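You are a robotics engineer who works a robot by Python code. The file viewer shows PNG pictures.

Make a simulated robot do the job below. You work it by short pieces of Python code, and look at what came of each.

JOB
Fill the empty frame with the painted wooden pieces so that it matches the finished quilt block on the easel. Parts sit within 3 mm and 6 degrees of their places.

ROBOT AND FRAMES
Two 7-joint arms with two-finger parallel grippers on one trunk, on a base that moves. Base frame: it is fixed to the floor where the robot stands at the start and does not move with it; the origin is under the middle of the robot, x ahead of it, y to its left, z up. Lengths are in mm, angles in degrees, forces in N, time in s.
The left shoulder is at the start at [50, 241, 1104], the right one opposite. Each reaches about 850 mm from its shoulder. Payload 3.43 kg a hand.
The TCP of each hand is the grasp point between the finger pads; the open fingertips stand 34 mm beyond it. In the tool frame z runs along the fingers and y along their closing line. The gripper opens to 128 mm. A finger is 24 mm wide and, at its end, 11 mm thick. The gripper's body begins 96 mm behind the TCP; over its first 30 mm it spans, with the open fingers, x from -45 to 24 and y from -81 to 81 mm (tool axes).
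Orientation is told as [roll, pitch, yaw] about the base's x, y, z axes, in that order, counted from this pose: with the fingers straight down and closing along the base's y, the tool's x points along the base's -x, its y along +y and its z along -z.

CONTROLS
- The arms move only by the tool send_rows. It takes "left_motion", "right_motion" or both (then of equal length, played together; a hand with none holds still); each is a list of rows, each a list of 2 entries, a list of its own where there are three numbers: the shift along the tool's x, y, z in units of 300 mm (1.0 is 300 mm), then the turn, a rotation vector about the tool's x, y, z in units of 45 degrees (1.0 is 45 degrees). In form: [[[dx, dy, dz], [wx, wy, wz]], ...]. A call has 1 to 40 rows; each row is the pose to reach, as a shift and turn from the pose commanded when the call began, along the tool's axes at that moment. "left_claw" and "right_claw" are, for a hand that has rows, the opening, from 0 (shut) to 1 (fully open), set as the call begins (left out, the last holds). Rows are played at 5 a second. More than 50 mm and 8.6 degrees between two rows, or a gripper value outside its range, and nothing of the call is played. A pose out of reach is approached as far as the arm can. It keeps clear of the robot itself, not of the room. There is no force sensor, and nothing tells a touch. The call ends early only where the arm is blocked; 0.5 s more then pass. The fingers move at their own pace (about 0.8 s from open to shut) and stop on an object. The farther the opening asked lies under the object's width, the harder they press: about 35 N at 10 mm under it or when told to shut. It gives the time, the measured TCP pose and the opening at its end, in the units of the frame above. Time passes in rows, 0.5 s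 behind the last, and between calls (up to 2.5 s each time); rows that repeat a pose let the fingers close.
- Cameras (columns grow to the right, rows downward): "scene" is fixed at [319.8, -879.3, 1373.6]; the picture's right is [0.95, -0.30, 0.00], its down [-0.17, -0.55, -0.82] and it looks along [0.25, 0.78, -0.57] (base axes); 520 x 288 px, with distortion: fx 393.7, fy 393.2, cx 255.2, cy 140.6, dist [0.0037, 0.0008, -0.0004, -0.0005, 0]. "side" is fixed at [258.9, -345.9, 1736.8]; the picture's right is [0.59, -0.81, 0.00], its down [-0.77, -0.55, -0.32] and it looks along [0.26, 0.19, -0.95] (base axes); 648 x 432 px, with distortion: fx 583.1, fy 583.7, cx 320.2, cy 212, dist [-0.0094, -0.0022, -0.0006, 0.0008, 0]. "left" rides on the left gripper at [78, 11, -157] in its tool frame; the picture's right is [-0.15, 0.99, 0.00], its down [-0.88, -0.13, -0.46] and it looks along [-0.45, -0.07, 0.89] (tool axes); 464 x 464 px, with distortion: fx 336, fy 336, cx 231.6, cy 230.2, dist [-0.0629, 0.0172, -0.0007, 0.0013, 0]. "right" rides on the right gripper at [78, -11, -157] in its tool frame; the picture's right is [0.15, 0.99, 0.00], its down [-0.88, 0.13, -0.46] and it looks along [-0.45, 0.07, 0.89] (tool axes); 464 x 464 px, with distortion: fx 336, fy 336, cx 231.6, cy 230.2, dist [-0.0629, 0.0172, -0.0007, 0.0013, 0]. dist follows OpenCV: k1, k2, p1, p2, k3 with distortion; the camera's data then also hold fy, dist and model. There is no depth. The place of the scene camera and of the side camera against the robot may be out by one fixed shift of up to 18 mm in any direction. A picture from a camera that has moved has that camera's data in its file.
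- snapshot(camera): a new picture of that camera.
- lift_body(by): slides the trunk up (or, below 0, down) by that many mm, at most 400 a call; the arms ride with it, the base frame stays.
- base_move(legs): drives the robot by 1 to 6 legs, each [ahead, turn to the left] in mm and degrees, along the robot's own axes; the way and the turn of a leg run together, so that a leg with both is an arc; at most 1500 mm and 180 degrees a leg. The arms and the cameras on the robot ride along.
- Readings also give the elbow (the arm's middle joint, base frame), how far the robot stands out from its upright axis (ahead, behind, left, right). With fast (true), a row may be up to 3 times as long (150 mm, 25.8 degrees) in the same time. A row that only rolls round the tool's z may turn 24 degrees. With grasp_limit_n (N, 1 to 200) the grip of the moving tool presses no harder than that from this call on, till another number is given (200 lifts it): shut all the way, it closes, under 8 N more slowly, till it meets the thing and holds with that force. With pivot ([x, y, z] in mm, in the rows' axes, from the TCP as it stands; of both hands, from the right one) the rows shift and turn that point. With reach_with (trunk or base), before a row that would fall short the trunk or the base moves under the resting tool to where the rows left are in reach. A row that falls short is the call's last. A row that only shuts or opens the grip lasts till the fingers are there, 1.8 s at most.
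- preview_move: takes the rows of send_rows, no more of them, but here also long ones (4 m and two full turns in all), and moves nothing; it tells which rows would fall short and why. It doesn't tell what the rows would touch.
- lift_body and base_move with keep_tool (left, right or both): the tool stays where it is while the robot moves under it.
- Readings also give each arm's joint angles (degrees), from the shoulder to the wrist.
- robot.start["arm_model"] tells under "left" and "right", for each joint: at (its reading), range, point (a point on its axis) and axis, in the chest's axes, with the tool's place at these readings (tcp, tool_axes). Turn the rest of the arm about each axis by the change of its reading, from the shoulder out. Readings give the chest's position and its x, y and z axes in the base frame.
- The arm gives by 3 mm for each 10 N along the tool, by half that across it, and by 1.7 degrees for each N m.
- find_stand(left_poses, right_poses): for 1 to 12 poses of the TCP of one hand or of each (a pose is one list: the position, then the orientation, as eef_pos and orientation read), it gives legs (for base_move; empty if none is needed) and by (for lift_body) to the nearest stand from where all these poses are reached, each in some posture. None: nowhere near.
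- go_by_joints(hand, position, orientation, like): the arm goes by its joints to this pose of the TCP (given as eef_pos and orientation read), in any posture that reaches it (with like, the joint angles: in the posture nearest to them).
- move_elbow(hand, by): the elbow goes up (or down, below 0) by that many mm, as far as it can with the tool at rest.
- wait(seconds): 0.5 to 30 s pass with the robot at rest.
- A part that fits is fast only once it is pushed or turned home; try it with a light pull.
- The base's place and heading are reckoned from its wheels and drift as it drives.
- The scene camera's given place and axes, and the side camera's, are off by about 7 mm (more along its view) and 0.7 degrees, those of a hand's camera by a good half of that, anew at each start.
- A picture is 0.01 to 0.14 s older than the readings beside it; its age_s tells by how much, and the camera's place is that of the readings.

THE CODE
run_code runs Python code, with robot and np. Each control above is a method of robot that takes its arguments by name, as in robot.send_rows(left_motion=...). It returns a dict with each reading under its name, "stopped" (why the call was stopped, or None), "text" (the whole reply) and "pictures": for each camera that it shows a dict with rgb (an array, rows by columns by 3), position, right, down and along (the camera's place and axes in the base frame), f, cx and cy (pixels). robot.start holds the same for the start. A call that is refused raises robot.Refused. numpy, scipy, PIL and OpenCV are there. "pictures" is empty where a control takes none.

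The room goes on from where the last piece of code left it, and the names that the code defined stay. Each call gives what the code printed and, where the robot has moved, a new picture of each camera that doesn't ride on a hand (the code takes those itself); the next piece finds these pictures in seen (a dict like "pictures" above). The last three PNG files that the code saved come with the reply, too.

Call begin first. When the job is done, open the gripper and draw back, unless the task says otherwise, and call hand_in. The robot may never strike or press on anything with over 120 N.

Request:
begin()

```text
The code runs in /workdir/runs/start0.
t: 0.0
left_eef_pos: [433.3, 81.1, 1009.6]
left_orientation: [0.0, -0.1, 0.1]
left_finger_gap: 128.1
left_joint angles: [100.0, 24.3, -76.7, 95.6, -78.8, 106.2, -105.9]
left_elbow: [335.6, 350.3, 1159.8]
right_eef_pos: [304.6, -214.9, 1081.5]
right_orientation: [0.1, 0.0, 0.1]
right_finger_gap: 128.1
right_joint angles: [-13.2, 135.1, 46.0, 121.6, -40.0, 85.6, -126.3]
right_elbow: [116.8, -448.4, 1326.6]
trunk travel left (down, up): [-275.0, 126.0]
robot x, y, heading: [-1.4, -0.3, -0.2]
stands out: [478.0, 280.0, 414.0, 521.0]
chest position: [-0.7, 0.2, 1104.2]
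chest axes: [[1.0, 0.0, 0.0], [0.0, 1.0, 0.0], [0.0, 0.0, 1.0]]
at 0 s; pictures: scene, side
```

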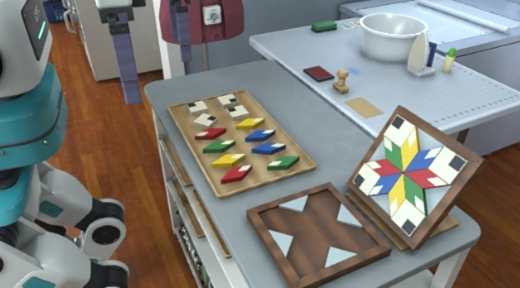

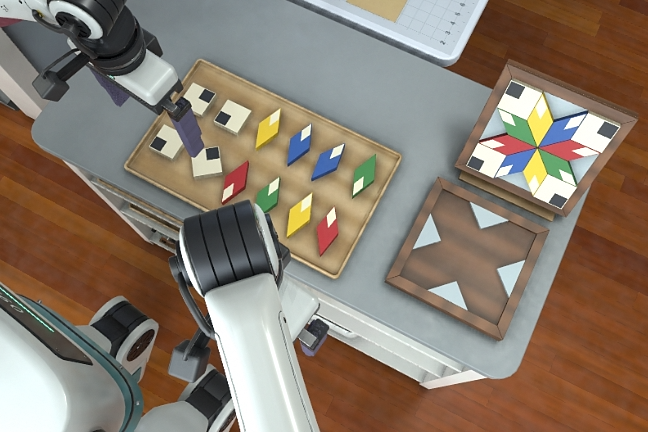

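```python
import numpy as np, cv2, json
from PIL import Image
s=robot.start
for k,v in s.items():
    if k=='pictures':
        for c,p in v.items():
            print(c,{kk:(vv if kk!='rgb' else vv.shape) for kk,vv in p.items()})
    else: print(k,v)
def save(img,name,scale=1):
    im=Image.fromarray(img)
    if scale!=1: im=im.resize((int(im.width*scale),int(im.height*scale)),Image.LANCZOS)
    im.save(name)
l=robot.snapshot(camera='left'); r=robot.snapshot(camera='right')
print(l['text'])
print({kk:(vv if kk!='rgb' else vv.shape) for kk,vv in l['pictures']['left'].items()})
save(l['pictures']['left']['rgb'],'l.png',2);save(r['pictures']['right']['rgb'],'r.png',2)
save(s['pictures']['side']['rgb'],'side.png',2.5)
```

```text
stopped None
text t: 0.0
left_eef_pos: [433.3, 81.1, 1009.6]
left_orientation: [0.0, -0.1, 0.1]
left_finger_gap: 128.1
left_joint angles: [100.0, 24.3, -76.7, 95.6, -78.8, 106.2, -105.9]
left_elbow: [335.6, 350.3, 1159.8]
right_eef_pos: [304.6, -214.9, 1081.5]
right_orientation: [0.1, 0.0, 0.1]
right_finger_gap: 128.1
right_joint angles: [-13.2, 135.1, 46.0, 121.6, -40.0, 85.6, -126.3]
right_elbow: [116.8, -448.4, 1326.6]
trunk travel left (down, up): [-275.0, 126.0]
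robot x, y, heading: [-1.4, -0.3, -0.2]
stands out: [478.0, 280.0, 414.0, 521.0]
chest position: [-0.7, 0.2, 1104.2]
chest axes: [[1.0, 0.0, 0.0], [0.0, 1.0, 0.0], [0.0, 0.0, 1.0]]
t 0.0
left_eef_pos [433.3, 81.1, 1009.6]
left_orientation [0.0, -0.1, 0.1]
left_finger_gap 128.1
left_joint angles [100.0, 24.3, -76.7, 95.6, -78.8, 106.2, -105.9]
left_elbow [335.6, 350.3, 1159.8]
right_eef_pos [304.6, -214.9, 1081.5]
right_orientation [0.1, 0.0, 0.1]
right_finger_gap 128.1
right_joint angles [-13.2, 135.1, 46.0, 121.6, -40.0, 85.6, -126.3]
right_elbow [116.8, -448.4, 1326.6]
trunk travel left (down, up) [-275.0, 126.0]
robot x, y, heading [-1.4, -0.3, -0.2]
stands out [478.0, 280.0, 414.0, 521.0]
chest position [-0.7, 0.2, 1104.2]
chest axes [[1.0, 0.0, 0.0], [0.0, 1.0, 0.0], [0.0, 0.0, 1.0]]
scene {'position': array([ 319.8, -879.3, 1373.6]), 'right': array([ 0.9527, -0.3038,  0.    ]), 'down': array([-0.1744, -0.5469, -0.8188]), 'along': array([ 0.2487,  0.7801, -0.5741]), 'f': 393.7, 'cx': 255.2, 'cy': 140.6, 'fy': 393.2, 'dist': array([ 0.0037,  0.0008, -0.0004, -0.0005,  0.    ]), 'model': 'radial', 'age_s': 0.087, 'rgb': (288, 520, 3)}
right {'position': array([ 226.2, -228.1, 1238.1]), 'right': array([-0.1469,  0.9892,  0.0021]), 'down': array([0.8804, 0.1298, 0.4561]), 'along': array([ 0.4509,  0.0689, -0.8899]), 'f': 336.0, 'cx': 231.6, 'cy': 230.2, 'fy': 336.0, 'dist': array([-0.0629,  0.0172, -0.0007,  0.0013,  0.    ]), 'model': 'radial', 'age_s': 0.045, 'rgb': (464, 464, 3)}
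left {'position': array([ 356.6,   92.2, 1166.5]), 'right': array([ 0.1464,  0.9892, -0.0016]), 'down': array([ 0.8812, -0.1298,  0.4545]), 'along': array([ 0.4494, -0.0679, -0.8907]), 'f': 336.0, 'cx': 231.6, 'cy': 230.2, 'fy': 336.0, 'dist': array([-0.0629,  0.0172, -0.0007,  0.0013,  0.    ]), 'model': 'radial', 'age_s': 0.048, 'rgb': (464, 464, 3)}
side {'position': array([ 258.9, -345.9, 1736.8]), 'right': array([ 0.5853, -0.8108,  0.    ]), 'down': array([-0.7668, -0.5535, -0.3249]), 'along': array([ 0.2635,  0.1902, -0.9457]), 'f': 583.1, 'cx': 320.2, 'cy': 212.0, 'fy': 583.7, 'dist': array([-0.0094, -0.0022, -0.0006,  0.0008,  0.    ]), 'model': 'radial', 'age_s': 0.091, 'rgb': (432, 648, 3)}
arm_model {'left': {'at': [100.04, 24.26, -76.67, 95.61, -78.75, 106.24, -105.93], 'range': [[-66.0, 170.0], [-23.0, 147.0], [-147.0, 147.0], [2.0, 144.0], [-164.0, 164.0], [-115.0, 115.0], [-172.0, 172.0]], 'point': [[50.0, 176.8, 0.0], [50.0, 241.2, 0.0], [133.5, 279.4, 14.8], [335.4, 350.8, 55.2], [379.3, 268.6, 85.8], [433.1, 80.3, 142.9], [433.1, 80.3, 87.9]], 'axis': [[0.0, -1.0, 0.0], [-0.1744, 0.0, 0.9847], [-0.8978, -0.4108, -0.159], [0.2629, -0.2102, -0.9416], [-0.2639, 0.9231, -0.2798], [0.9615, 0.2749, -0.0001], [0.0001, 0.0, 1.0]], 'slides': [False, False, False, False, False, False, False], 'tcp': [433.1, 80.3, -93.1], 'tool_axes': [[-1.0, -0.0004, 0.0001], [-0.0004, 1.0, 0.0], [-0.0001, 0.0, -1.0]]}, 'right': {'at': [-13.15, 135.15, 46.01, 121.56, -39.96, 85.62, -126.27], 'range': [[-66.0, 170.0], [-23.0, 147.0], [-147.0, 147.0], [2.0, 144.0], [-164.0, 164.0], [-115.0, 115.0], [-172.0, 172.0]], 'point': [[50.0, -176.7, 0.0], [50.0, -241.1, 0.0], [65.0, -306.7, 64.2], [115.8, -449.6, 220.7], [183.5, -379.1, 228.8], [303.9, -215.2, 213.6], [304.0, -215.1, 158.6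]], 'axis': [[0.0, -1.0, 0.0], [-0.9738, 0.0, 0.2275], [0.1613, -0.7053, 0.6903], [-0.5892, 0.4923, 0.6407], [0.5903, 0.8037, -0.0748], [-0.806, 0.592, 0.0003], [0.0007, 0.0015, -1.0]], 'slides': [False, False, False, False, False, False, False], 'tcp': [304.1, -214.8, -22.4], 'tool_axes': [[-1.0, 0.0004, -0.0007], [0.0004, 1.0, 0.0015], [0.0007, 0.0015, -1.0]]}}
taken
{'position': array([ 356.6,   92.2, 1166.5]), 'right': array([ 0.1464,  0.9892, -0.0016]), 'down': array([ 0.8812, -0.1298,  0.4545]), 'along': array([ 0.4494, -0.0679, -0.8907]), 'f': 336.0, 'cx': 231.6, 'cy': 230.2, 'fy': 336.0, 'dist': array([-0.0629,  0.0172, -0.0007,  0.0013,  0.    ]), 'model': 'radial', 'age_s': 0.048, 'rgb': (464, 464, 3)}
at 0 s; pictures: l.png, r.png, side.png
```

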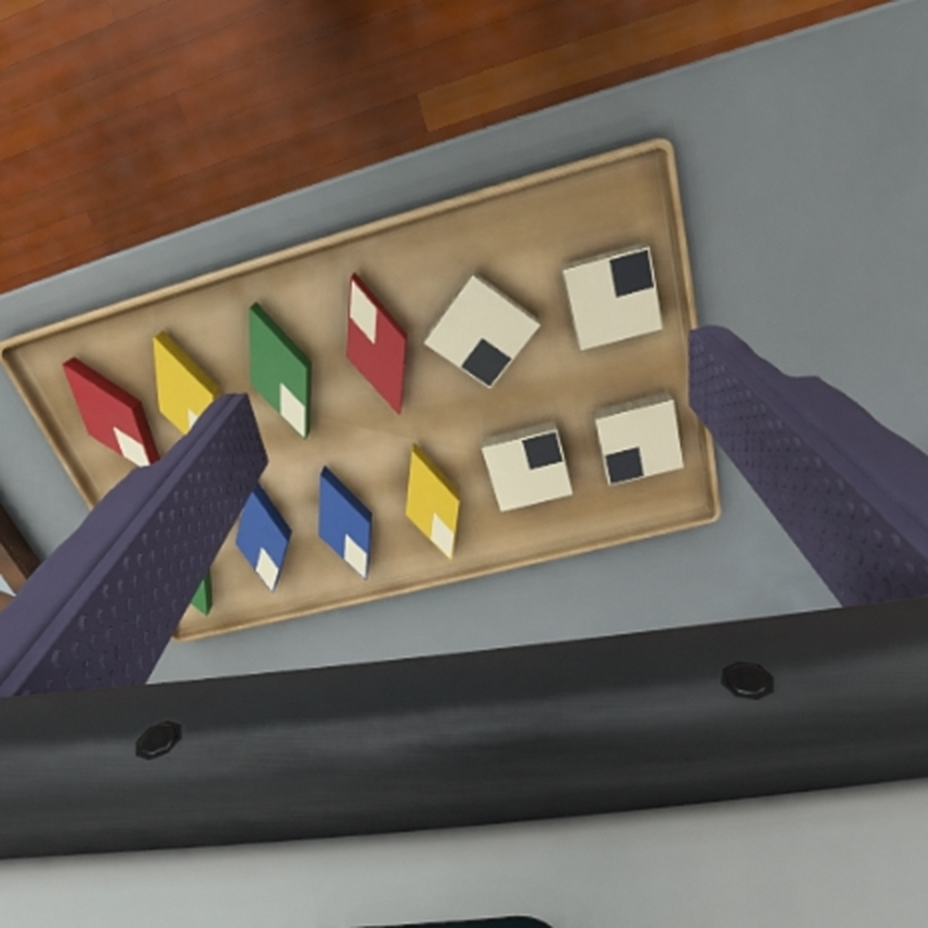

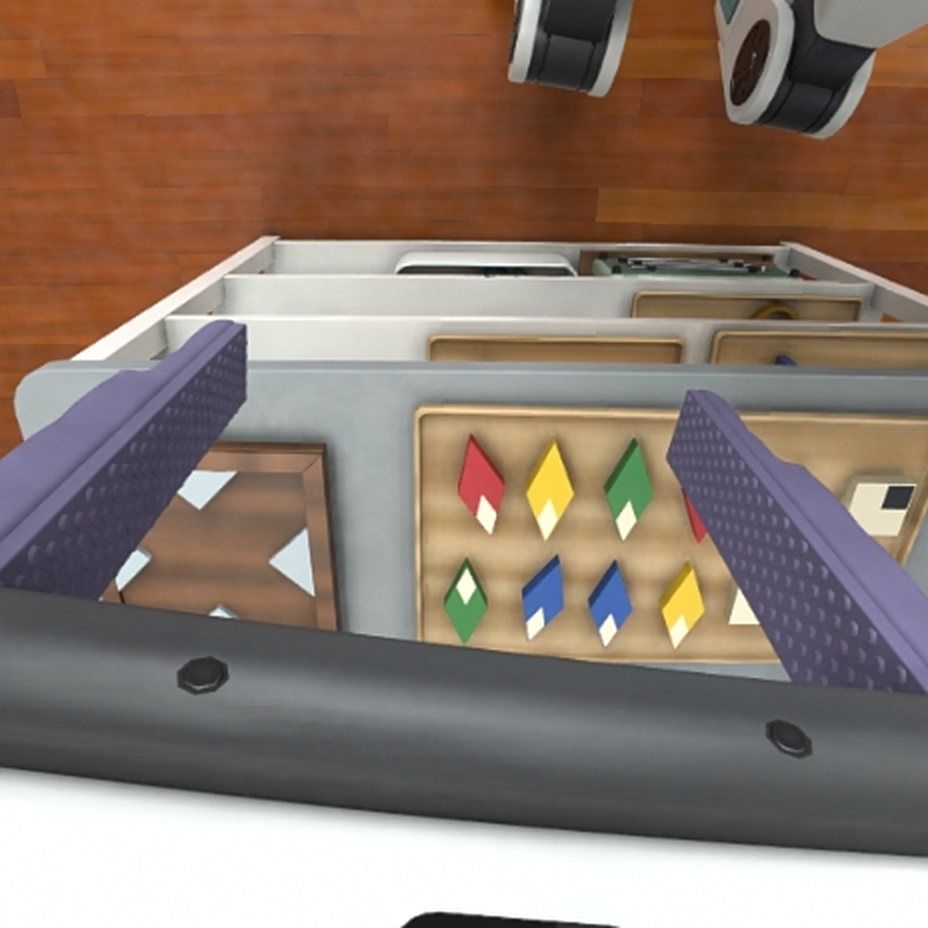

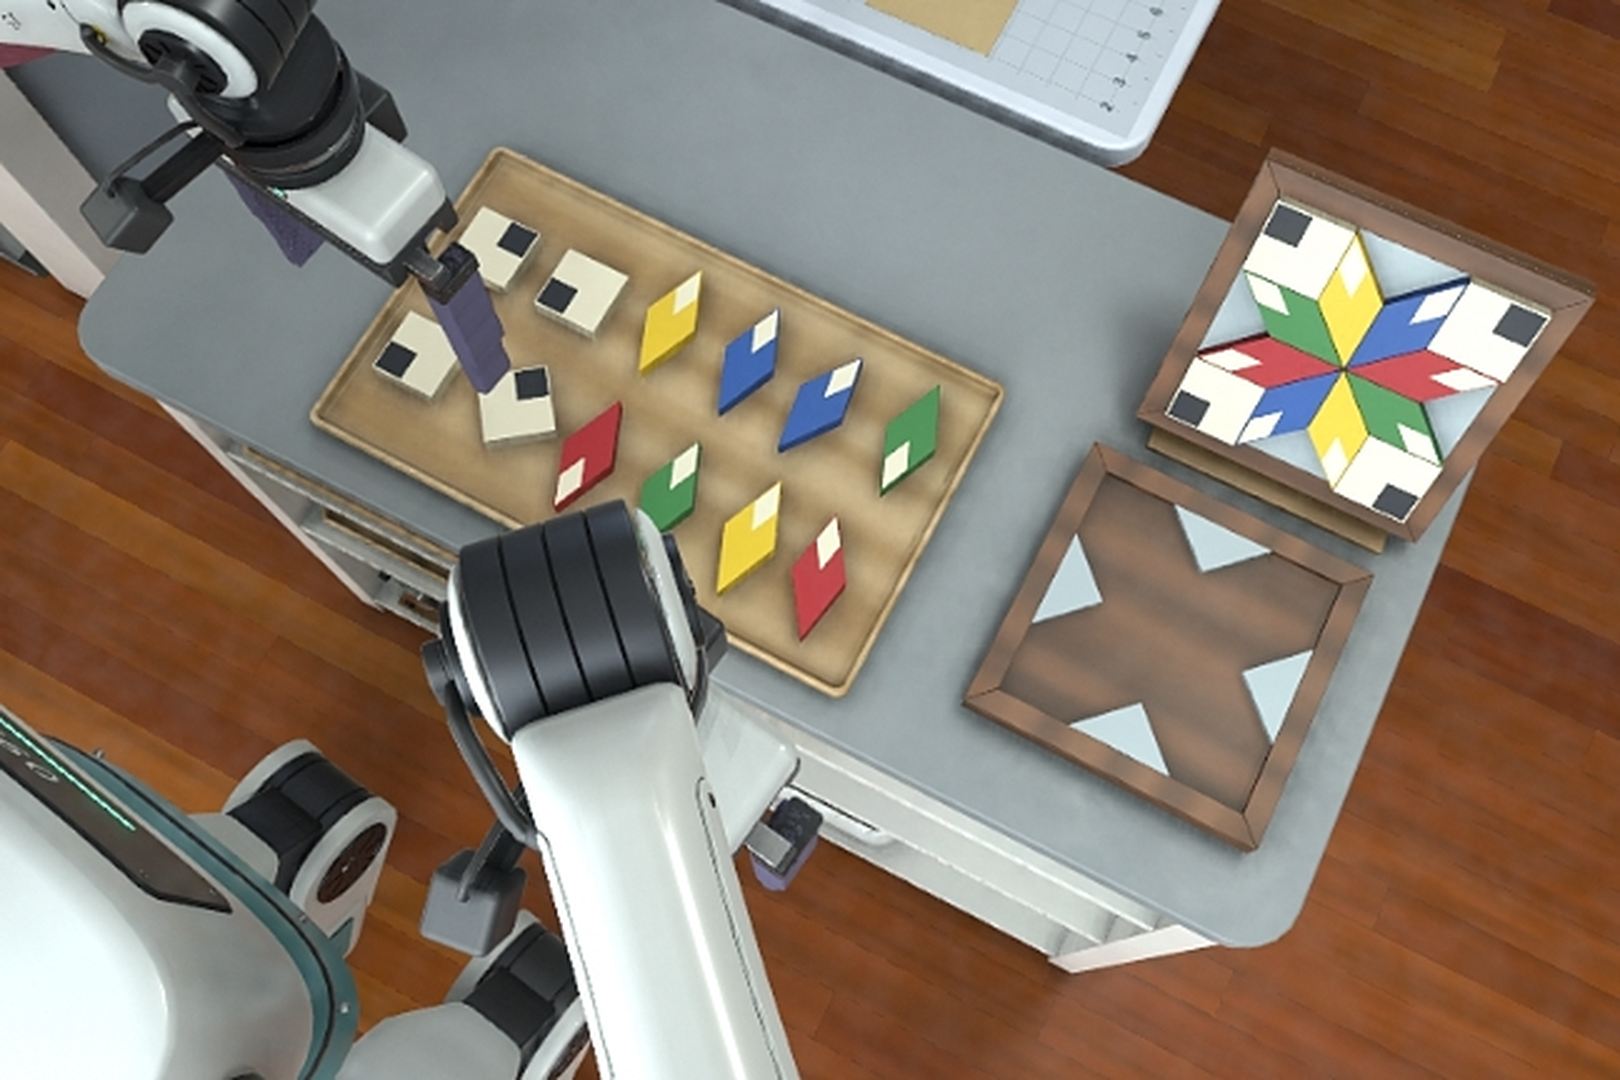

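```python
from scipy.spatial.transform import Rotation as Rot
from scipy.optimize import least_squares
np.set_printoptions(precision=2,suppress=True,linewidth=160)
def Kof(p): return np.array([[p['f'],0,p['cx']],[0,p.get('fy',p['f']),p['cy']],[0,0,1.]])
def Rof(p):
    R=np.array([p['right'],p['down'],p['along']],float)
    U,S,Vt=np.linalg.svd(R); return U@Vt
def ray(p,uv):
    uv=np.array(uv,float).reshape(-1,1,2)
    n=cv2.undistortPointsIter(uv,Kof(p),np.array(p['dist'],float),None,None,(cv2.TERM_CRITERIA_COUNT|cv2.TERM_CRITERIA_EPS,50,1e-9)).reshape(-1,2)
    d=np.c_[n,np.ones(len(n))]@Rof(p)
    return d/np.linalg.norm(d,axis=1,keepdims=True)
def onplane(p,uv,z):
    d=ray(p,uv); o=np.array(p['position'],float)
    t=(z-o[2])/d[:,2]
    return o+d*t[:,None]
def proj(p,X):
    X=np.array(X,float).reshape(-1,3)
    c=(X-np.array(p['position'],float))@Rof(p).T
    x=c[:,0]/c[:,2];y=c[:,1]/c[:,2]
    k1,k2,p1,p2,k3=p['dist']; r2=x*x+y*y
    f=1+k1*r2+k2*r2*r2+k3*r2**3
    xd=x*f+2*p1*x*y+p2*(r2+2*x*x); yd=y*f+p1*(r2+2*y*y)+2*p2*x*y
    return np.c_[p['f']*xd+p['cx'],p.get('fy',p['f'])*yd+p['cy']]
def tri(obs):
    A=np.zeros((3,3));b=np.zeros(3)
    for p,uv in obs:
        d=ray(p,uv)[0];M=np.eye(3)-np.outer(d,d);A+=M;b+=M@np.array(p['position'],float)
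    X=np.linalg.solve(A,b)
    return X,[np.round(proj(p,X)[0]-uv,1) for p,uv in obs]
side0=s['pictures']['side'];scene0=s['pictures']['scene'];L0=l['pictures']['left'];R0p=r['pictures']['right']
def u(x,y,sc): return np.array([(x+.5)/sc-.5,(y+.5)/sc-.5])
print('red tip',tri([(side0,u(836,517,2.5)),(R0p,u(490,534,2))]))
print('red tip2',tri([(side0,u(802,637,2.5)),(R0p,u(472,435,2)),(L0,u(65,365,2))]))
print('yel tip',tri([(side0,u(700,271,2.5)),(R0p,u(677,648,2)),(L0,u(452,559,2))]))
print('blue tip',tri([(side0,u(777,309,2.5)),(R0p,u(606,647,2)),(L0,u(366,578,2))]))
print('frame corner',tri([(side0,u(966,703,2.5)),(R0p,u(326,446,2)),(scene0,(247,210))]))
print('frame corner2',tri([(side0,u(1255,848,2.5)),(scene0,(294,288))]))
print('frame corner3',tri([(side0,u(1372,576,2.5)),(scene0,(391,247))]))
print('frame corner4',tri([(side0,u(1098,443,2.5)),(scene0,(330,183))]))
print('easel top l',tri([(side0,u(1271,162,2.5)),(scene0,(398,106))]))
print('easel top r',tri([(side0,u(1591,298,2.5)),(scene0,(482,159))]))
print('easel bot l',tri([(side0,u(1139,415,2.5)),(scene0,(348,183))]))
print('easel bot r',tri([(side0,u(1413,540,2.5)),(scene0,(413,248))]))
save(scene0['rgb'],'scene.png',3)
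save(side0['rgb'][40:360,360:648],'side.png',4)
```

```text
red tip (array([ 571.95, -151.3 ,  700.73]), [array([-0.4, -0.4]), array([-0.5, -0.2])])
red tip2 (array([ 461.09, -191.21,  744.66]), [array([-4.3,  4.2]), array([-3.6,  4.7]), array([3.1, 1.1])])
yel tip (array([654.25,  41.62, 743.77]), [array([-2.7,  2. ]), array([-3. ,  1.5]), array([2.1, 1. ])])
blue tip (array([662.04, -27.05, 744.57]), [array([-2.2,  2.5]), array([-2.4,  1.8]), array([2.3, 1.1])])
frame corner (array([ 483.89, -305.05,  766.28]), [array([-7.6,  2.3]), array([-3.7,  8.5]), array([-0.3,  3.2])])
frame corner2 (array([ 511.74, -515.97,  787.8 ]), [array([-2.7,  3.6]), array([ 3.9, -1.6])])
frame corner3 (array([ 719.25, -488.44,  784.85]), [array([-2.7,  2.5]), array([ 3.1, -1.2])])
frame corner4 (array([ 694.24, -284.86,  781.64]), [array([-2.4,  2.6]), array([ 2.5, -1.1])])
easel top l (array([ 833.11, -282.5 ,  958.71]), [array([-3.4,  3.1]), array([ 2.9, -1.5])])
easel top r (array([ 864.95, -484.05,  957.59]), [array([-3.7,  2.6]), array([ 3.6, -1.5])])
easel bot l (array([ 731.73, -297.16,  781.02]), [array([-1.8,  1.9]), array([ 1.8, -0.8])])
easel bot r (array([ 761.5 , -499.56,  779.35]), [array([-2.8,  2.5]), array([ 3.1, -1.2])])
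at 0 s; pictures: scene.png, side.png
```

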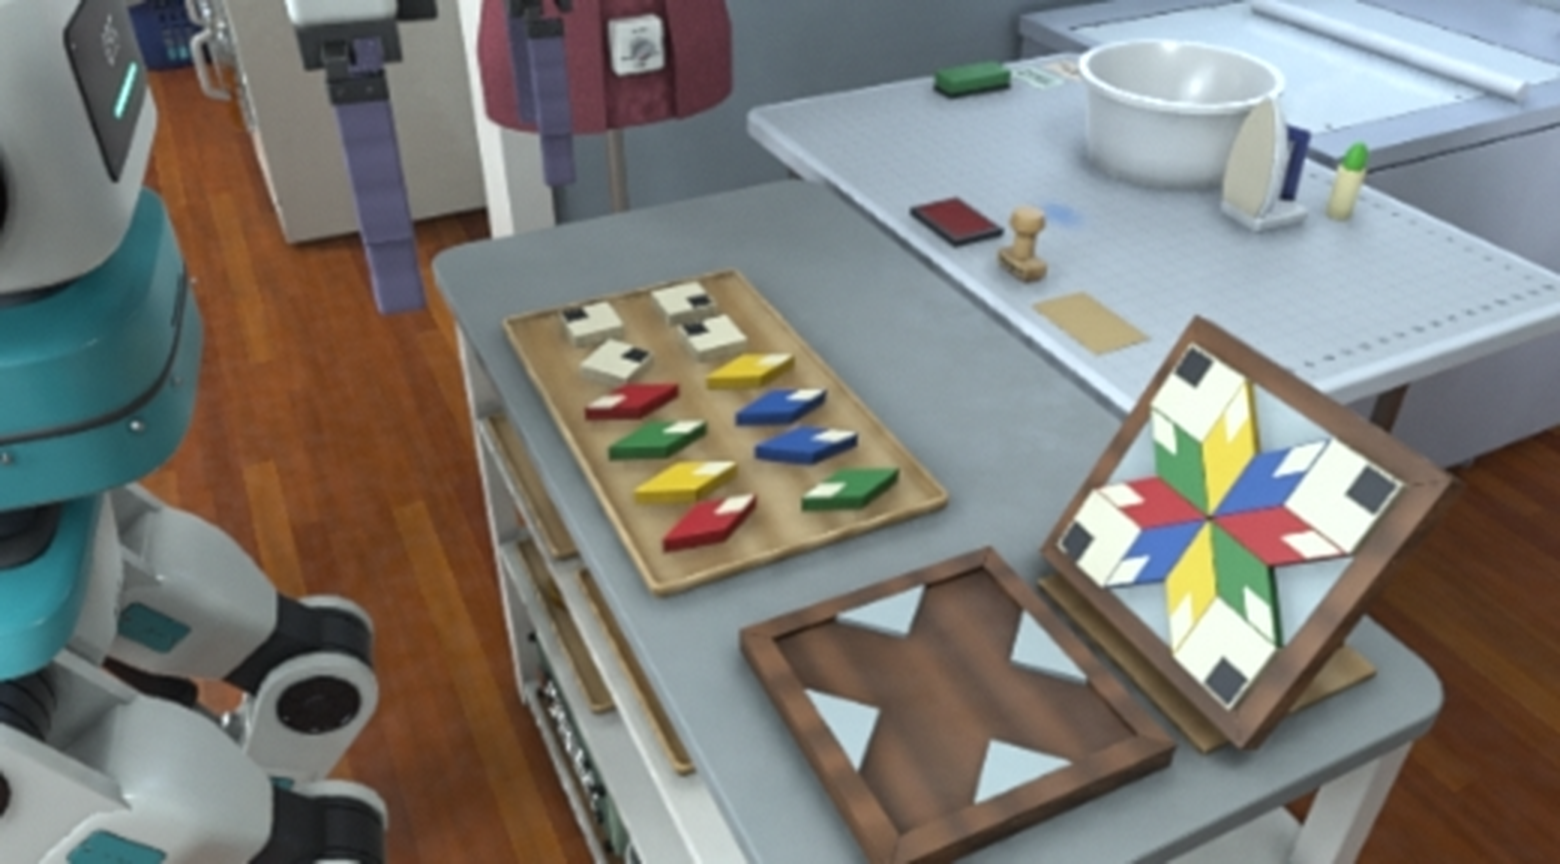

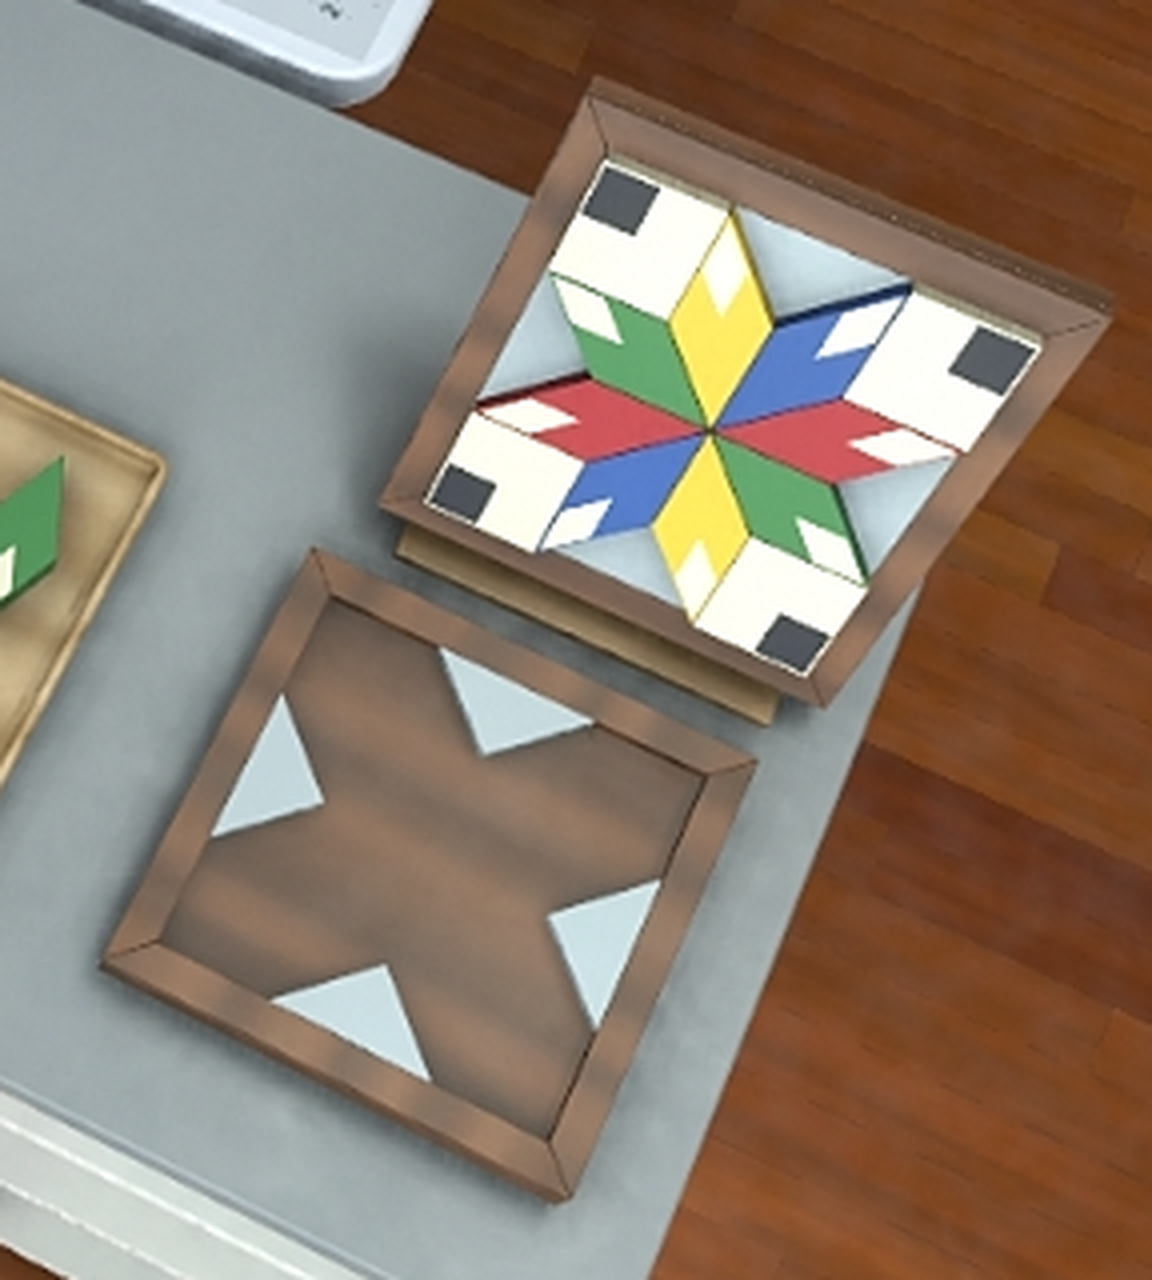

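```python
import time
RB=np.diag([-1.,1,-1])
def Rori(o): return Rot.from_euler('xyz',o,degrees=True).as_matrix()@RB
def oriR(R): return Rot.from_matrix(R@RB).as_euler('xyz',degrees=True)
state=dict(s)
def upd(res):
    for k,v in res.items():
        if k not in('pictures',): state[k]=v
    return res
def pose(h): return np.array(state[h+'_eef_pos'],float),Rori(state[h+'_orientation'])
def rows_to(h,way,step=30,astep=7.5):
    # way: list of (pos,R); returns rows relative to the current pose
    p0,R0=pose(h);rows=[];pa,Ra=p0,R0
    for pb,Rb in way:
        pb=np.array(pb,float)
        rv=Rot.from_matrix(Ra.T@Rb).as_rotvec()
        n=max(1,int(np.ceil(np.linalg.norm(pb-pa)/step)),int(np.ceil(np.degrees(np.linalg.norm(rv))/astep)))
        for i in range(1,n+1):
            p=pa+(pb-pa)*i/n;R=Ra@Rot.from_rotvec(rv*i/n).as_matrix()
            rows.append([list(R0.T@(p-p0)/300),list(np.degrees(Rot.from_matrix(R0.T@R).as_rotvec())/45)])
        pa,Ra=pb,Rb
    return [[[float(x) for x in a],[float(x) for x in b]] for a,b in rows]
poses=[[520,-330,800,0,0,0],[540,-480,800,0,0,0],[680,-460,800,0,0,0],[660,-320,800,0,0,0],[620,170,800,0,0,0],[470,150,800,0,0,0],[640,-130,800,0,0,0],[620,170,900,0,0,0],[680,-460,900,0,0,0]]
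try:
    f=robot.find_stand(right_poses=poses);print(f['text'])
except Exception as e: print(e)
# where is the table edge / base
for nm,uv in dict(tfl=(85,330),tfr=(1245,945),edge=(900,790),wheel1=(390,810),wheel2=(560,950)).items():
    print(nm,onplane(side0,u(*uv,2.5),755),onplane(side0,u(*uv,2.5),100))
for nm,uv in dict(e1=(60,364),e2=(900,368),leg=(275,240),leg2=(785,243),w1=(560,95),w2=(790,135)).items():
    print(nm,onplane(R0p,u(*uv,2),755),onplane(R0p,u(*uv,2),0),onplane(R0p,u(*uv,2),100))
```

```text
legs: [[0.0, -45.0], [106.1, 0.0], [0.0, 105.0]]
by: 0.0
tfl [[346.68 380.26 755.  ]] [[405.25 864.72 100.  ]]
tfr [[ 470.49 -548.6   755.  ]] [[ 611.65 -683.84  100.  ]]
edge [[ 422.11 -309.83  755.  ]] [[ 530.99 -285.77  100.  ]]
wheel1 [[211.12 -40.79 755.  ]] [[179.24 162.76 100.  ]]
wheel2 [[ 207.57 -189.71  755.  ]] [[173.33 -85.5  100.  ]]
e1 [[ 433.65 -510.13  755.  ]] [[ 757.87 -950.88    0.  ]] [[ 714.93 -892.5   100.  ]]
e2 [[342.28 130.6  755.  ]] [[523.69 691.19   0.  ]] [[499.67 616.94 100.  ]]
leg [[ 318.89 -346.57  755.  ]] [[ 463.76 -531.71    0.  ]] [[ 444.57 -507.19  100.  ]]
leg2 [[267.55   7.64 755.  ]] [[332.16 376.05   0.  ]] [[323.61 327.25 100.  ]]
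w1 [[ 201.57 -168.54  755.  ]] [[163.07 -75.46   0.  ]] [[168.17 -87.79 100.  ]]
w2 [[200.33 -13.18 755.  ]] [[159.91 322.7    0.  ]] [[165.26 278.21 100.  ]]
at 0 s; pictures: scene, side
```

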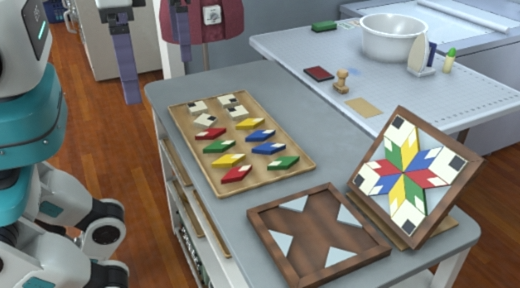

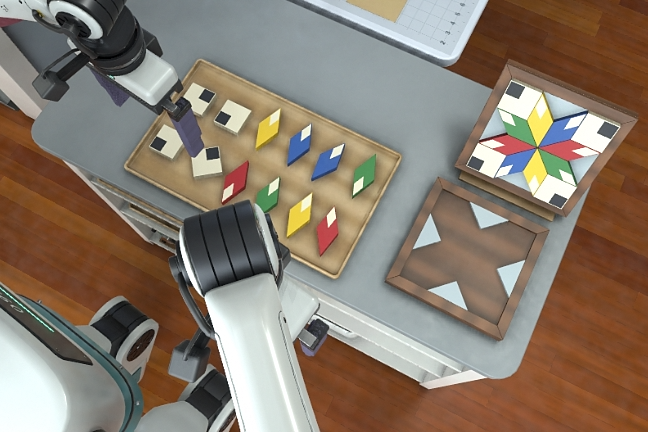

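```python
print('hub',tri([(side0,u(350,868,2.5)),(scene0,u(318,700,3)),(R0p,u(748,62,2))]))
print('hub',tri([(side0,u(350,868,2.5)),(scene0,u(318,700,3))]))
print('cart corner',tri([(side0,u(1070,968,2.5)),(R0p,u(275,240,2))]))
AM=s['arm_model']
def fk(h,q,allpts=False):
    m=AM[h];T=np.eye(4);pts=[]
    for i in range(7):
        a=np.array(m['axis'][i]);a=a/np.linalg.norm(a);p=np.array(m['point'][i])
        pts.append(T[:3,:3]@p+T[:3,3])
        R=Rot.from_rotvec(a*np.radians(q[i]-m['at'][i])).as_matrix()
        Ti=np.eye(4);Ti[:3,:3]=R;Ti[:3,3]=p-R@p;T=T@Ti
    P=T[:3,:3]@np.array(m['tcp'])+T[:3,3];R=T[:3,:3]@np.array(m['tool_axes']).T
    return (P,R,np.array(pts)) if allpts else (P,R)
print(fk('right',s['right_joint angles'],True))
save(scene0['rgb'][100:288,0:260],'scene.png',5)
save(side0['rgb'][250:432,0:300],'side.png',4)
```

```text
hub (array([131.25,  54.81, 441.14]), [array([-2.8,  1.5]), array([-0.5, -0.1]), array([-2.7,  3.7])])
hub (array([135.54,  50.73, 444.44]), [array([-0.5,  0.8]), array([ 0.7, -0.2])])
cart corner (array([ 518.77, -587.74, -243.  ]), [array([-0.4,  2.9]), array([0.8, 2.1])])
(array([ 304.08, -214.91,  -22.79]), array([[-1., -0.,  0.],
       [-0.,  1.,  0.],
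       [-0.,  0., -1.]]), array([[  50.  , -176.7 ,    0.  ],
       [  50.  , -241.1 ,    0.  ],
       [  65.04, -306.76,   64.13],
       [ 115.95, -449.8 ,  220.46],
       [ 183.65, -379.3 ,  228.5 ],
       [ 304.01, -215.38,  213.21],
       [ 304.08, -215.26,  158.21]]))
at 0 s; pictures: scene.png, side.png
```

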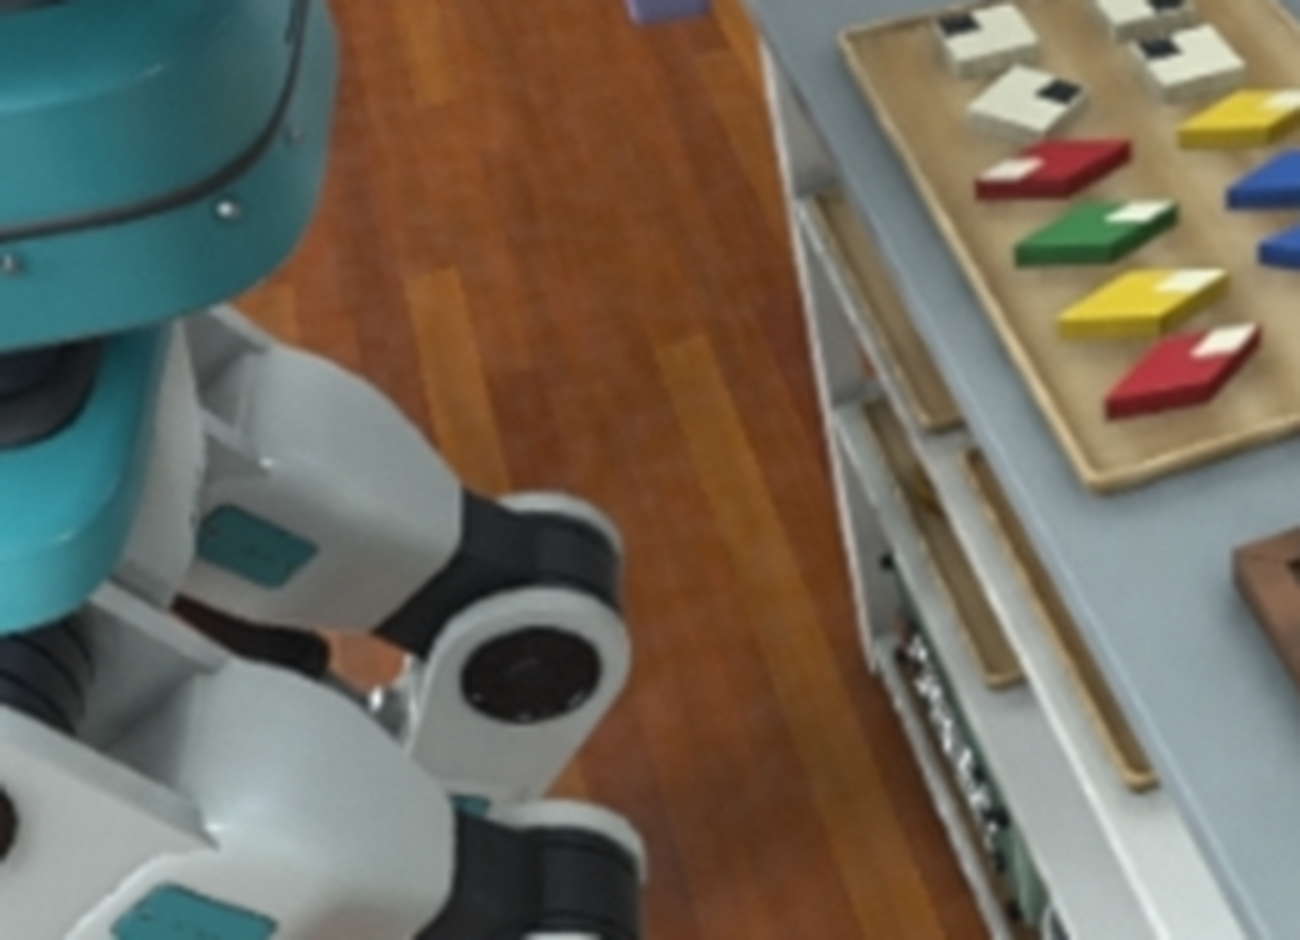

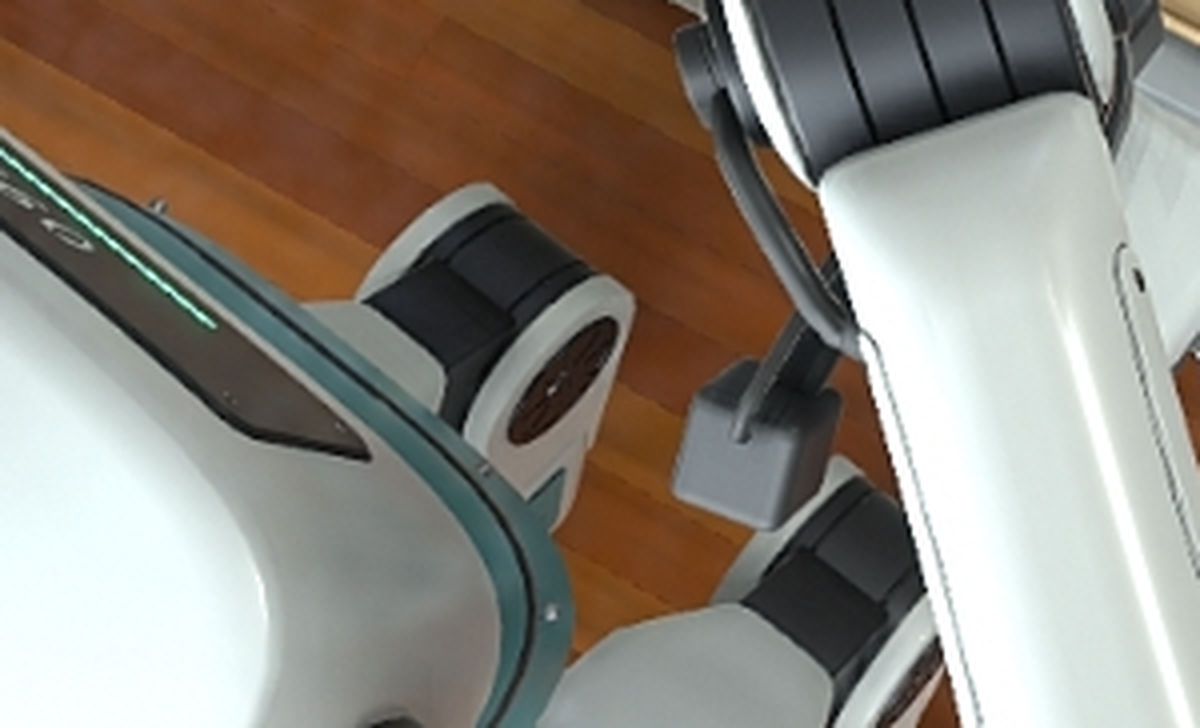

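```python
def brief(res,h='right'):
    print('t',res['t'],h,res[h+'_eef_pos'],res[h+'_orientation'],'gap',res[h+'_finger_gap'],'q',res[h+'_joint angles'],'elb',res[h+'_elbow'],'chest',res['chest position'],'STOP' if res['stopped'] else '',res['stopped'] or '')
def move(h,way,claw=None,step=30,astep=7.5,hold=0,quiet=False,**kw):
    rows=rows_to(h,way,step,astep); rows=rows+[rows[-1]]*hold
    assert len(rows)<=40,len(rows)
    a={h+'_motion':rows}
    if claw is not None: a[h+'_claw']=claw
    res=upd(robot.send_rows(**a,**kw))
    if not quiet or res['stopped']: brief(res,h)
    return res
def prev(h,way,step=30,astep=7.5):
    return robot.preview_move(**{h+'_motion':rows_to(h,way,step,astep)})
print(prev('left',[([290,290,1060],Rori([0,0,20]))])['text'])
res=move('left',[([290,290,1060],Rori([0,0,20]))])
print(res['text'])
print(res['pictures'].keys())
```

```text
every row is in reach
t 2.3 left [291.4, 290.3, 1062.2] [-0.2, 0.1, 19.9] gap 128.1 q [119.9, 69.9, -79.3, 125.5, -56.6, 113.8, -96.2] elb [157.2, 526.2, 1168.7] chest [-0.3, -0.7, 1101.4]  
t: 2.3
left_eef_pos: [291.4, 290.3, 1062.2]
left_orientation: [-0.2, 0.1, 19.9]
left_finger_gap: 128.1
left_joint angles: [119.9, 69.9, -79.3, 125.5, -56.6, 113.8, -96.2]
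left_elbow: [157.2, 526.2, 1168.7]
right_eef_pos: [304.7, -215.0, 1081.5]
right_orientation: [0.1, 0.0, 0.1]
right_finger_gap: 128.1
right_joint angles: [-13.0, 135.2, 46.2, 121.2, -39.7, 86.0, -126.4]
right_elbow: [114.7, -449.5, 1322.4]
left joints allow a turn about the tool's z of: [70.0, -270.0]
trunk travel left (down, up): [-275.0, 126.0]
robot x, y, heading: [-1.4, -0.3, -0.2]
stands out: [352.0, 280.0, 589.0, 521.0]
chest position: [-0.3, -0.7, 1101.4]
chest axes: [[1.0, -0.0001, -0.0001], [0.0001, 1.0, 0.0001], [0.0001, -0.0001, 1.0]]
dict_keys([])
at 2 s; pictures: scene, side
```

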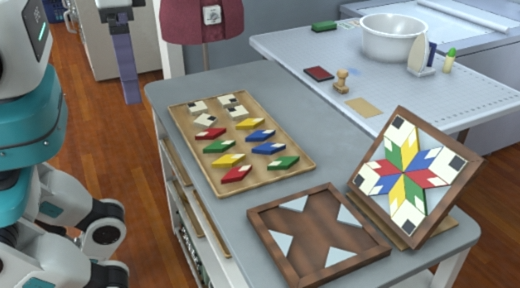

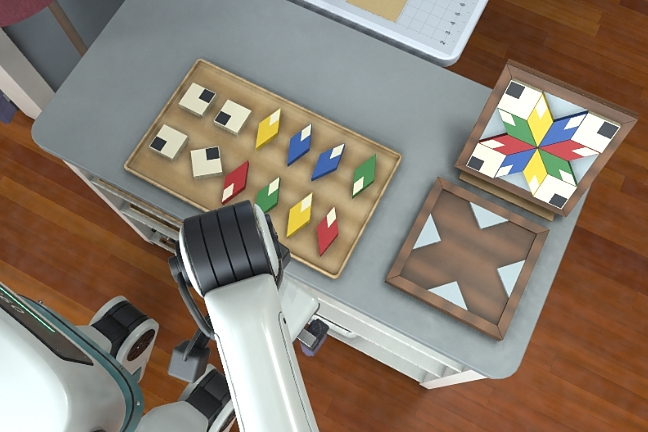

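```python
def snap(c='right'):
    return robot.snapshot(camera=c)['pictures'][c]
way=[([290,300,1080],Rori([0,0,130]))]
print(prev('left',way)['text'])
p1=snap('left')
res=move('left',way)
p2=snap('left')
save(np.hstack([p1['rgb'],p2['rgb']]),'l.png',1.5)
print(res['stands out'])
```

```text
every row is in reach
t 5.7 left [287.9, 299.3, 1079.8] [-0.2, -0.3, 130.5] gap 128.1 q [129.9, 69.9, -87.8, 123.2, -54.6, 114.5, 11.6] elb [143.7, 525.3, 1181.9] chest [0.3, 0.2, 1102.2]  
[359.0, 280.0, 588.0, 521.0]
at 6 s; pictures: scene, side, l.png
```

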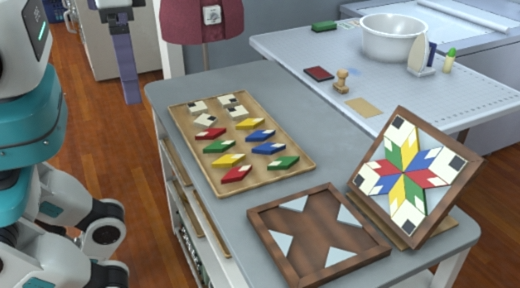

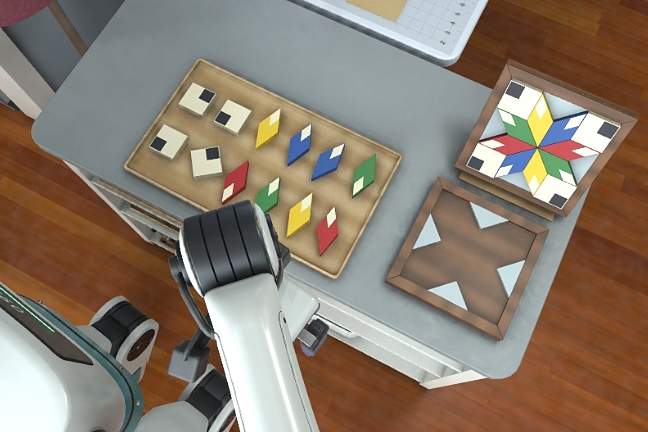

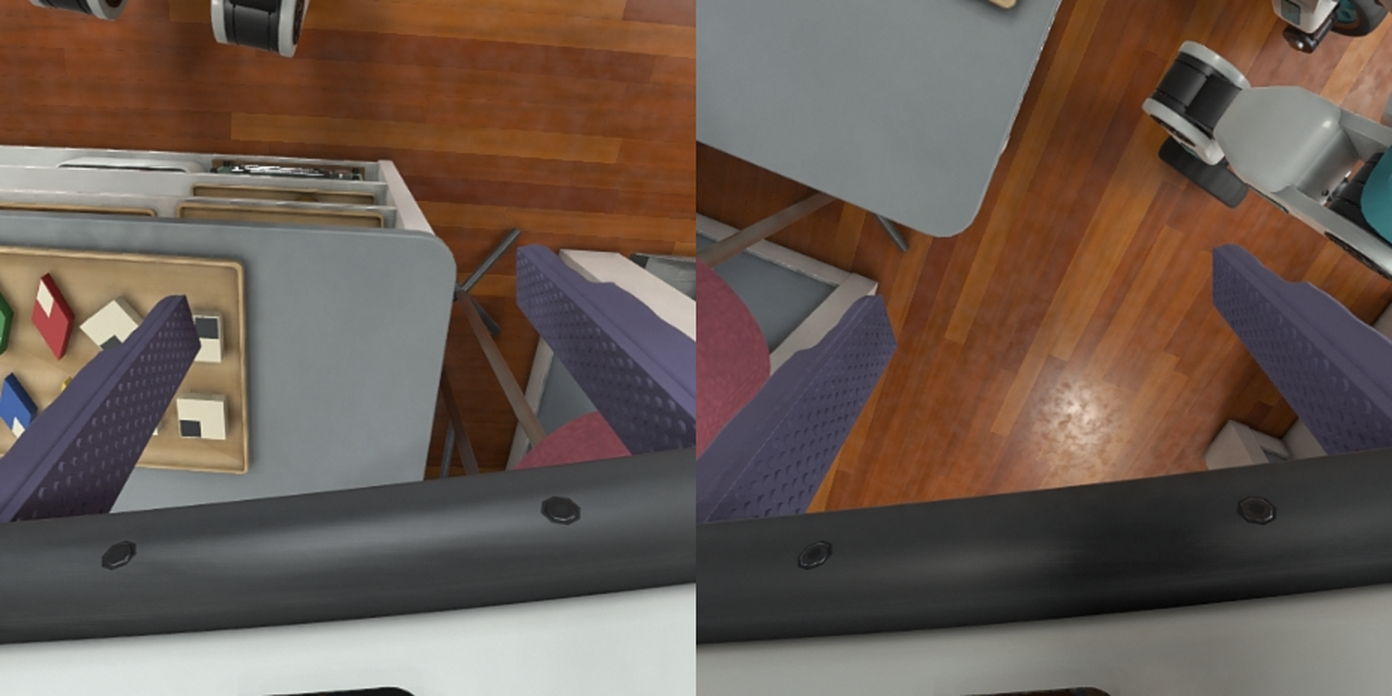

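```python
for nm,uv in dict(wallend=(875,290),wall2=(870,280),formfoot=(905,248),thing=(1225,422),thing2=(1205,455),thing3=(1290,420),thing4=(1370,300),wheel=(1162,145),wheel2=(1240,200)).items():
    print(nm,onplane(p2,u(uv[0]-696,uv[1],1.5),0),onplane(p2,u(uv[0]-696,uv[1],1.5),100))
print('form',tri([(p1,u(560,420,1.5)),(scene0,(200,43))]))
print(onplane(p1,u(520,230,1.5),0),onplane(p1,u(460,292,1.5),100))
save(p2['rgb'],'l.png',2.5)
```

```text
wallend [[455.78 875.33   0.  ]] [[445.62 823.24 100.  ]]
wall2 [[478.22 856.36   0.  ]] [[466.24 805.81 100.  ]]
formfoot [[435.73 729.49   0.  ]] [[427.19 689.21 100.  ]]
thing [[-613.64  711.75    0.  ]] [[-537.27  672.9   100.  ]]
thing2 [[-645.69  841.91    0.  ]] [[-566.73  792.53  100.  ]]
thing3 [[-780.26  601.27    0.  ]] [[-690.41  571.35  100.  ]]
thing4 [[-682.97  197.58    0.  ]] [[-600.99  200.33  100.  ]]
wheel [[ 35.01 191.62   0.  ]] [[ 58.9  194.86 100.  ]]
wheel2 [[-203.2   189.58    0.  ]] [[-160.04  192.98  100.  ]]
form (array([523.32, 572.85, 785.85]), [array([-1.6, 27. ]), array([-8.9,  7.4])])
[[428.17 743.85   0.  ]] [[580.75 616.56 100.  ]]
at 6 s; pictures: l.png
```

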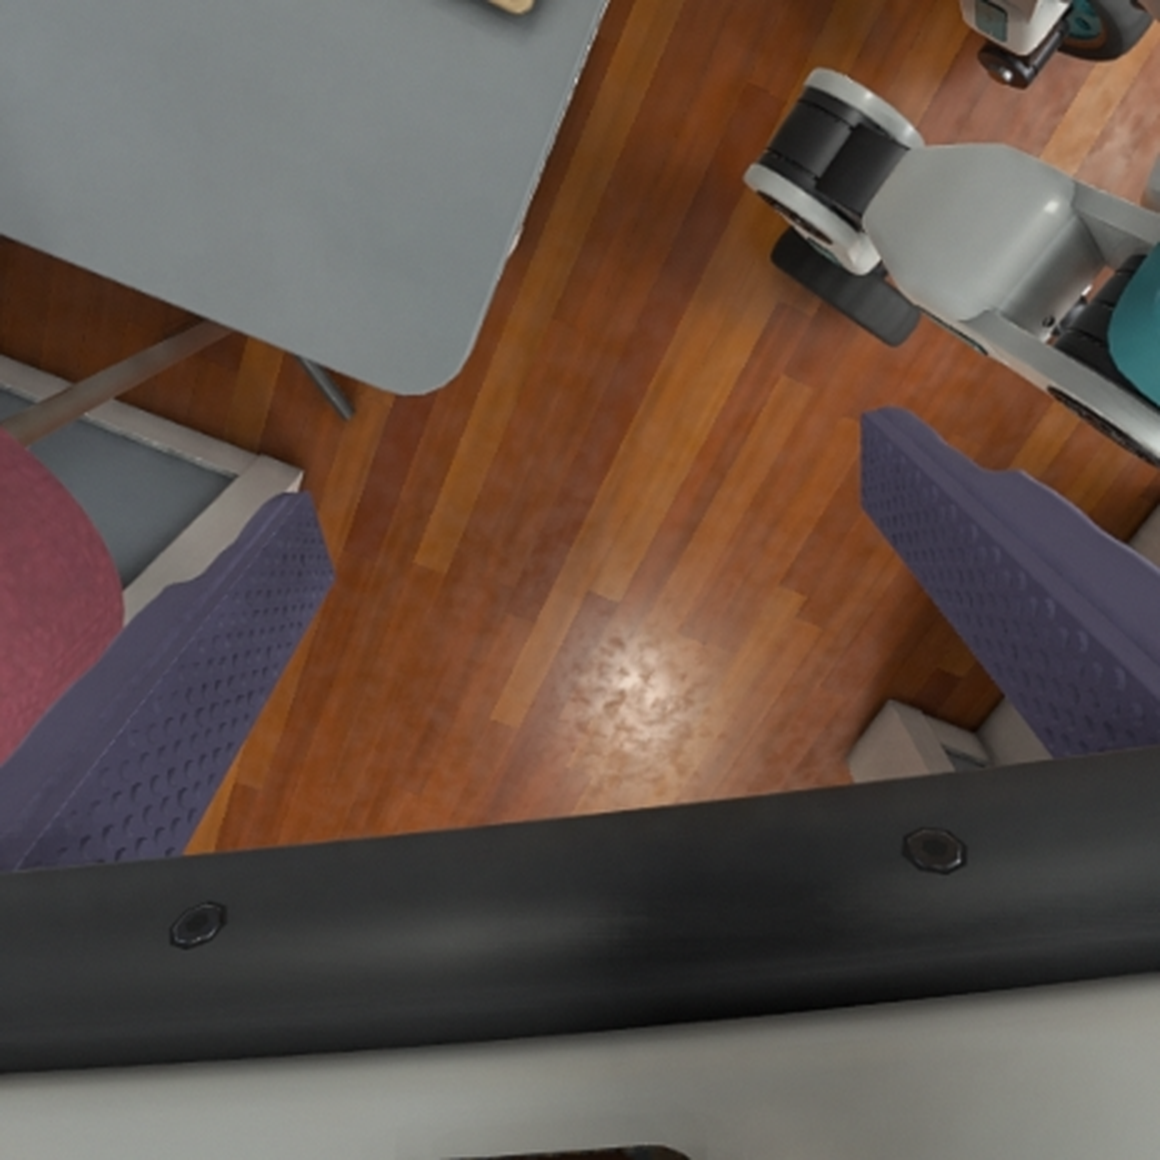

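```python
res=upd(robot.base_move(legs=[[0,25],[70,0]]))
print(res['text'])
res=upd(robot.wait(seconds=2))
print(res['text'])
```

```text
t: 8.2
left_eef_pos: [201.4, 419.6, 1079.6]
left_orientation: [0.0, -0.2, 154.5]
left_finger_gap: 128.1
left_joint angles: [129.8, 70.2, -87.6, 123.3, -54.6, 114.4, 11.2]
left_elbow: [-22.9, 566.6, 1180.5]
right_eef_pos: [428.5, -41.6, 1080.7]
right_orientation: [0.1, 0.0, 24.5]
right_finger_gap: 128.1
right_joint angles: [-13.0, 135.2, 46.1, 121.3, -39.8, 85.9, -126.4]
right_elbow: [353.7, -333.2, 1323.6]
trunk travel left (down, up): [-273.0, 128.0]
robot x, y, heading: [65.0, 30.4, 24.8]
stands out: [359.0, 280.0, 588.0, 521.0]
chest position: [62.5, 28.6, 1102.5]
chest axes: [[0.9103, 0.414, -0.0005], [-0.414, 0.9103, 0.0], [0.0004, 0.0002, 1.0]]
t: 10.2
left_eef_pos: [201.5, 419.6, 1079.8]
left_orientation: [-0.1, -0.1, 154.5]
left_finger_gap: 128.1
left_joint angles: [129.8, 70.2, -87.6, 123.3, -54.6, 114.4, 11.2]
left_elbow: [-24.6, 568.0, 1180.2]
right_eef_pos: [428.6, -41.6, 1080.8]
right_orientation: [0.1, 0.0, 24.5]
right_finger_gap: 128.1
right_joint angles: [-13.0, 135.2, 46.1, 121.3, -39.8, 85.9, -126.4]
right_elbow: [353.7, -333.2, 1323.6]
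trunk travel left (down, up): [-273.0, 128.0]
robot x, y, heading: [65.4, 30.6, 24.8]
stands out: [359.0, 280.0, 588.0, 521.0]
chest position: [62.5, 28.6, 1102.5]
chest axes: [[0.9103, 0.4141, 0.0], [-0.4141, 0.9103, 0.0], [0.0, 0.0, 1.0]]
at 10 s; pictures: scene, side
```

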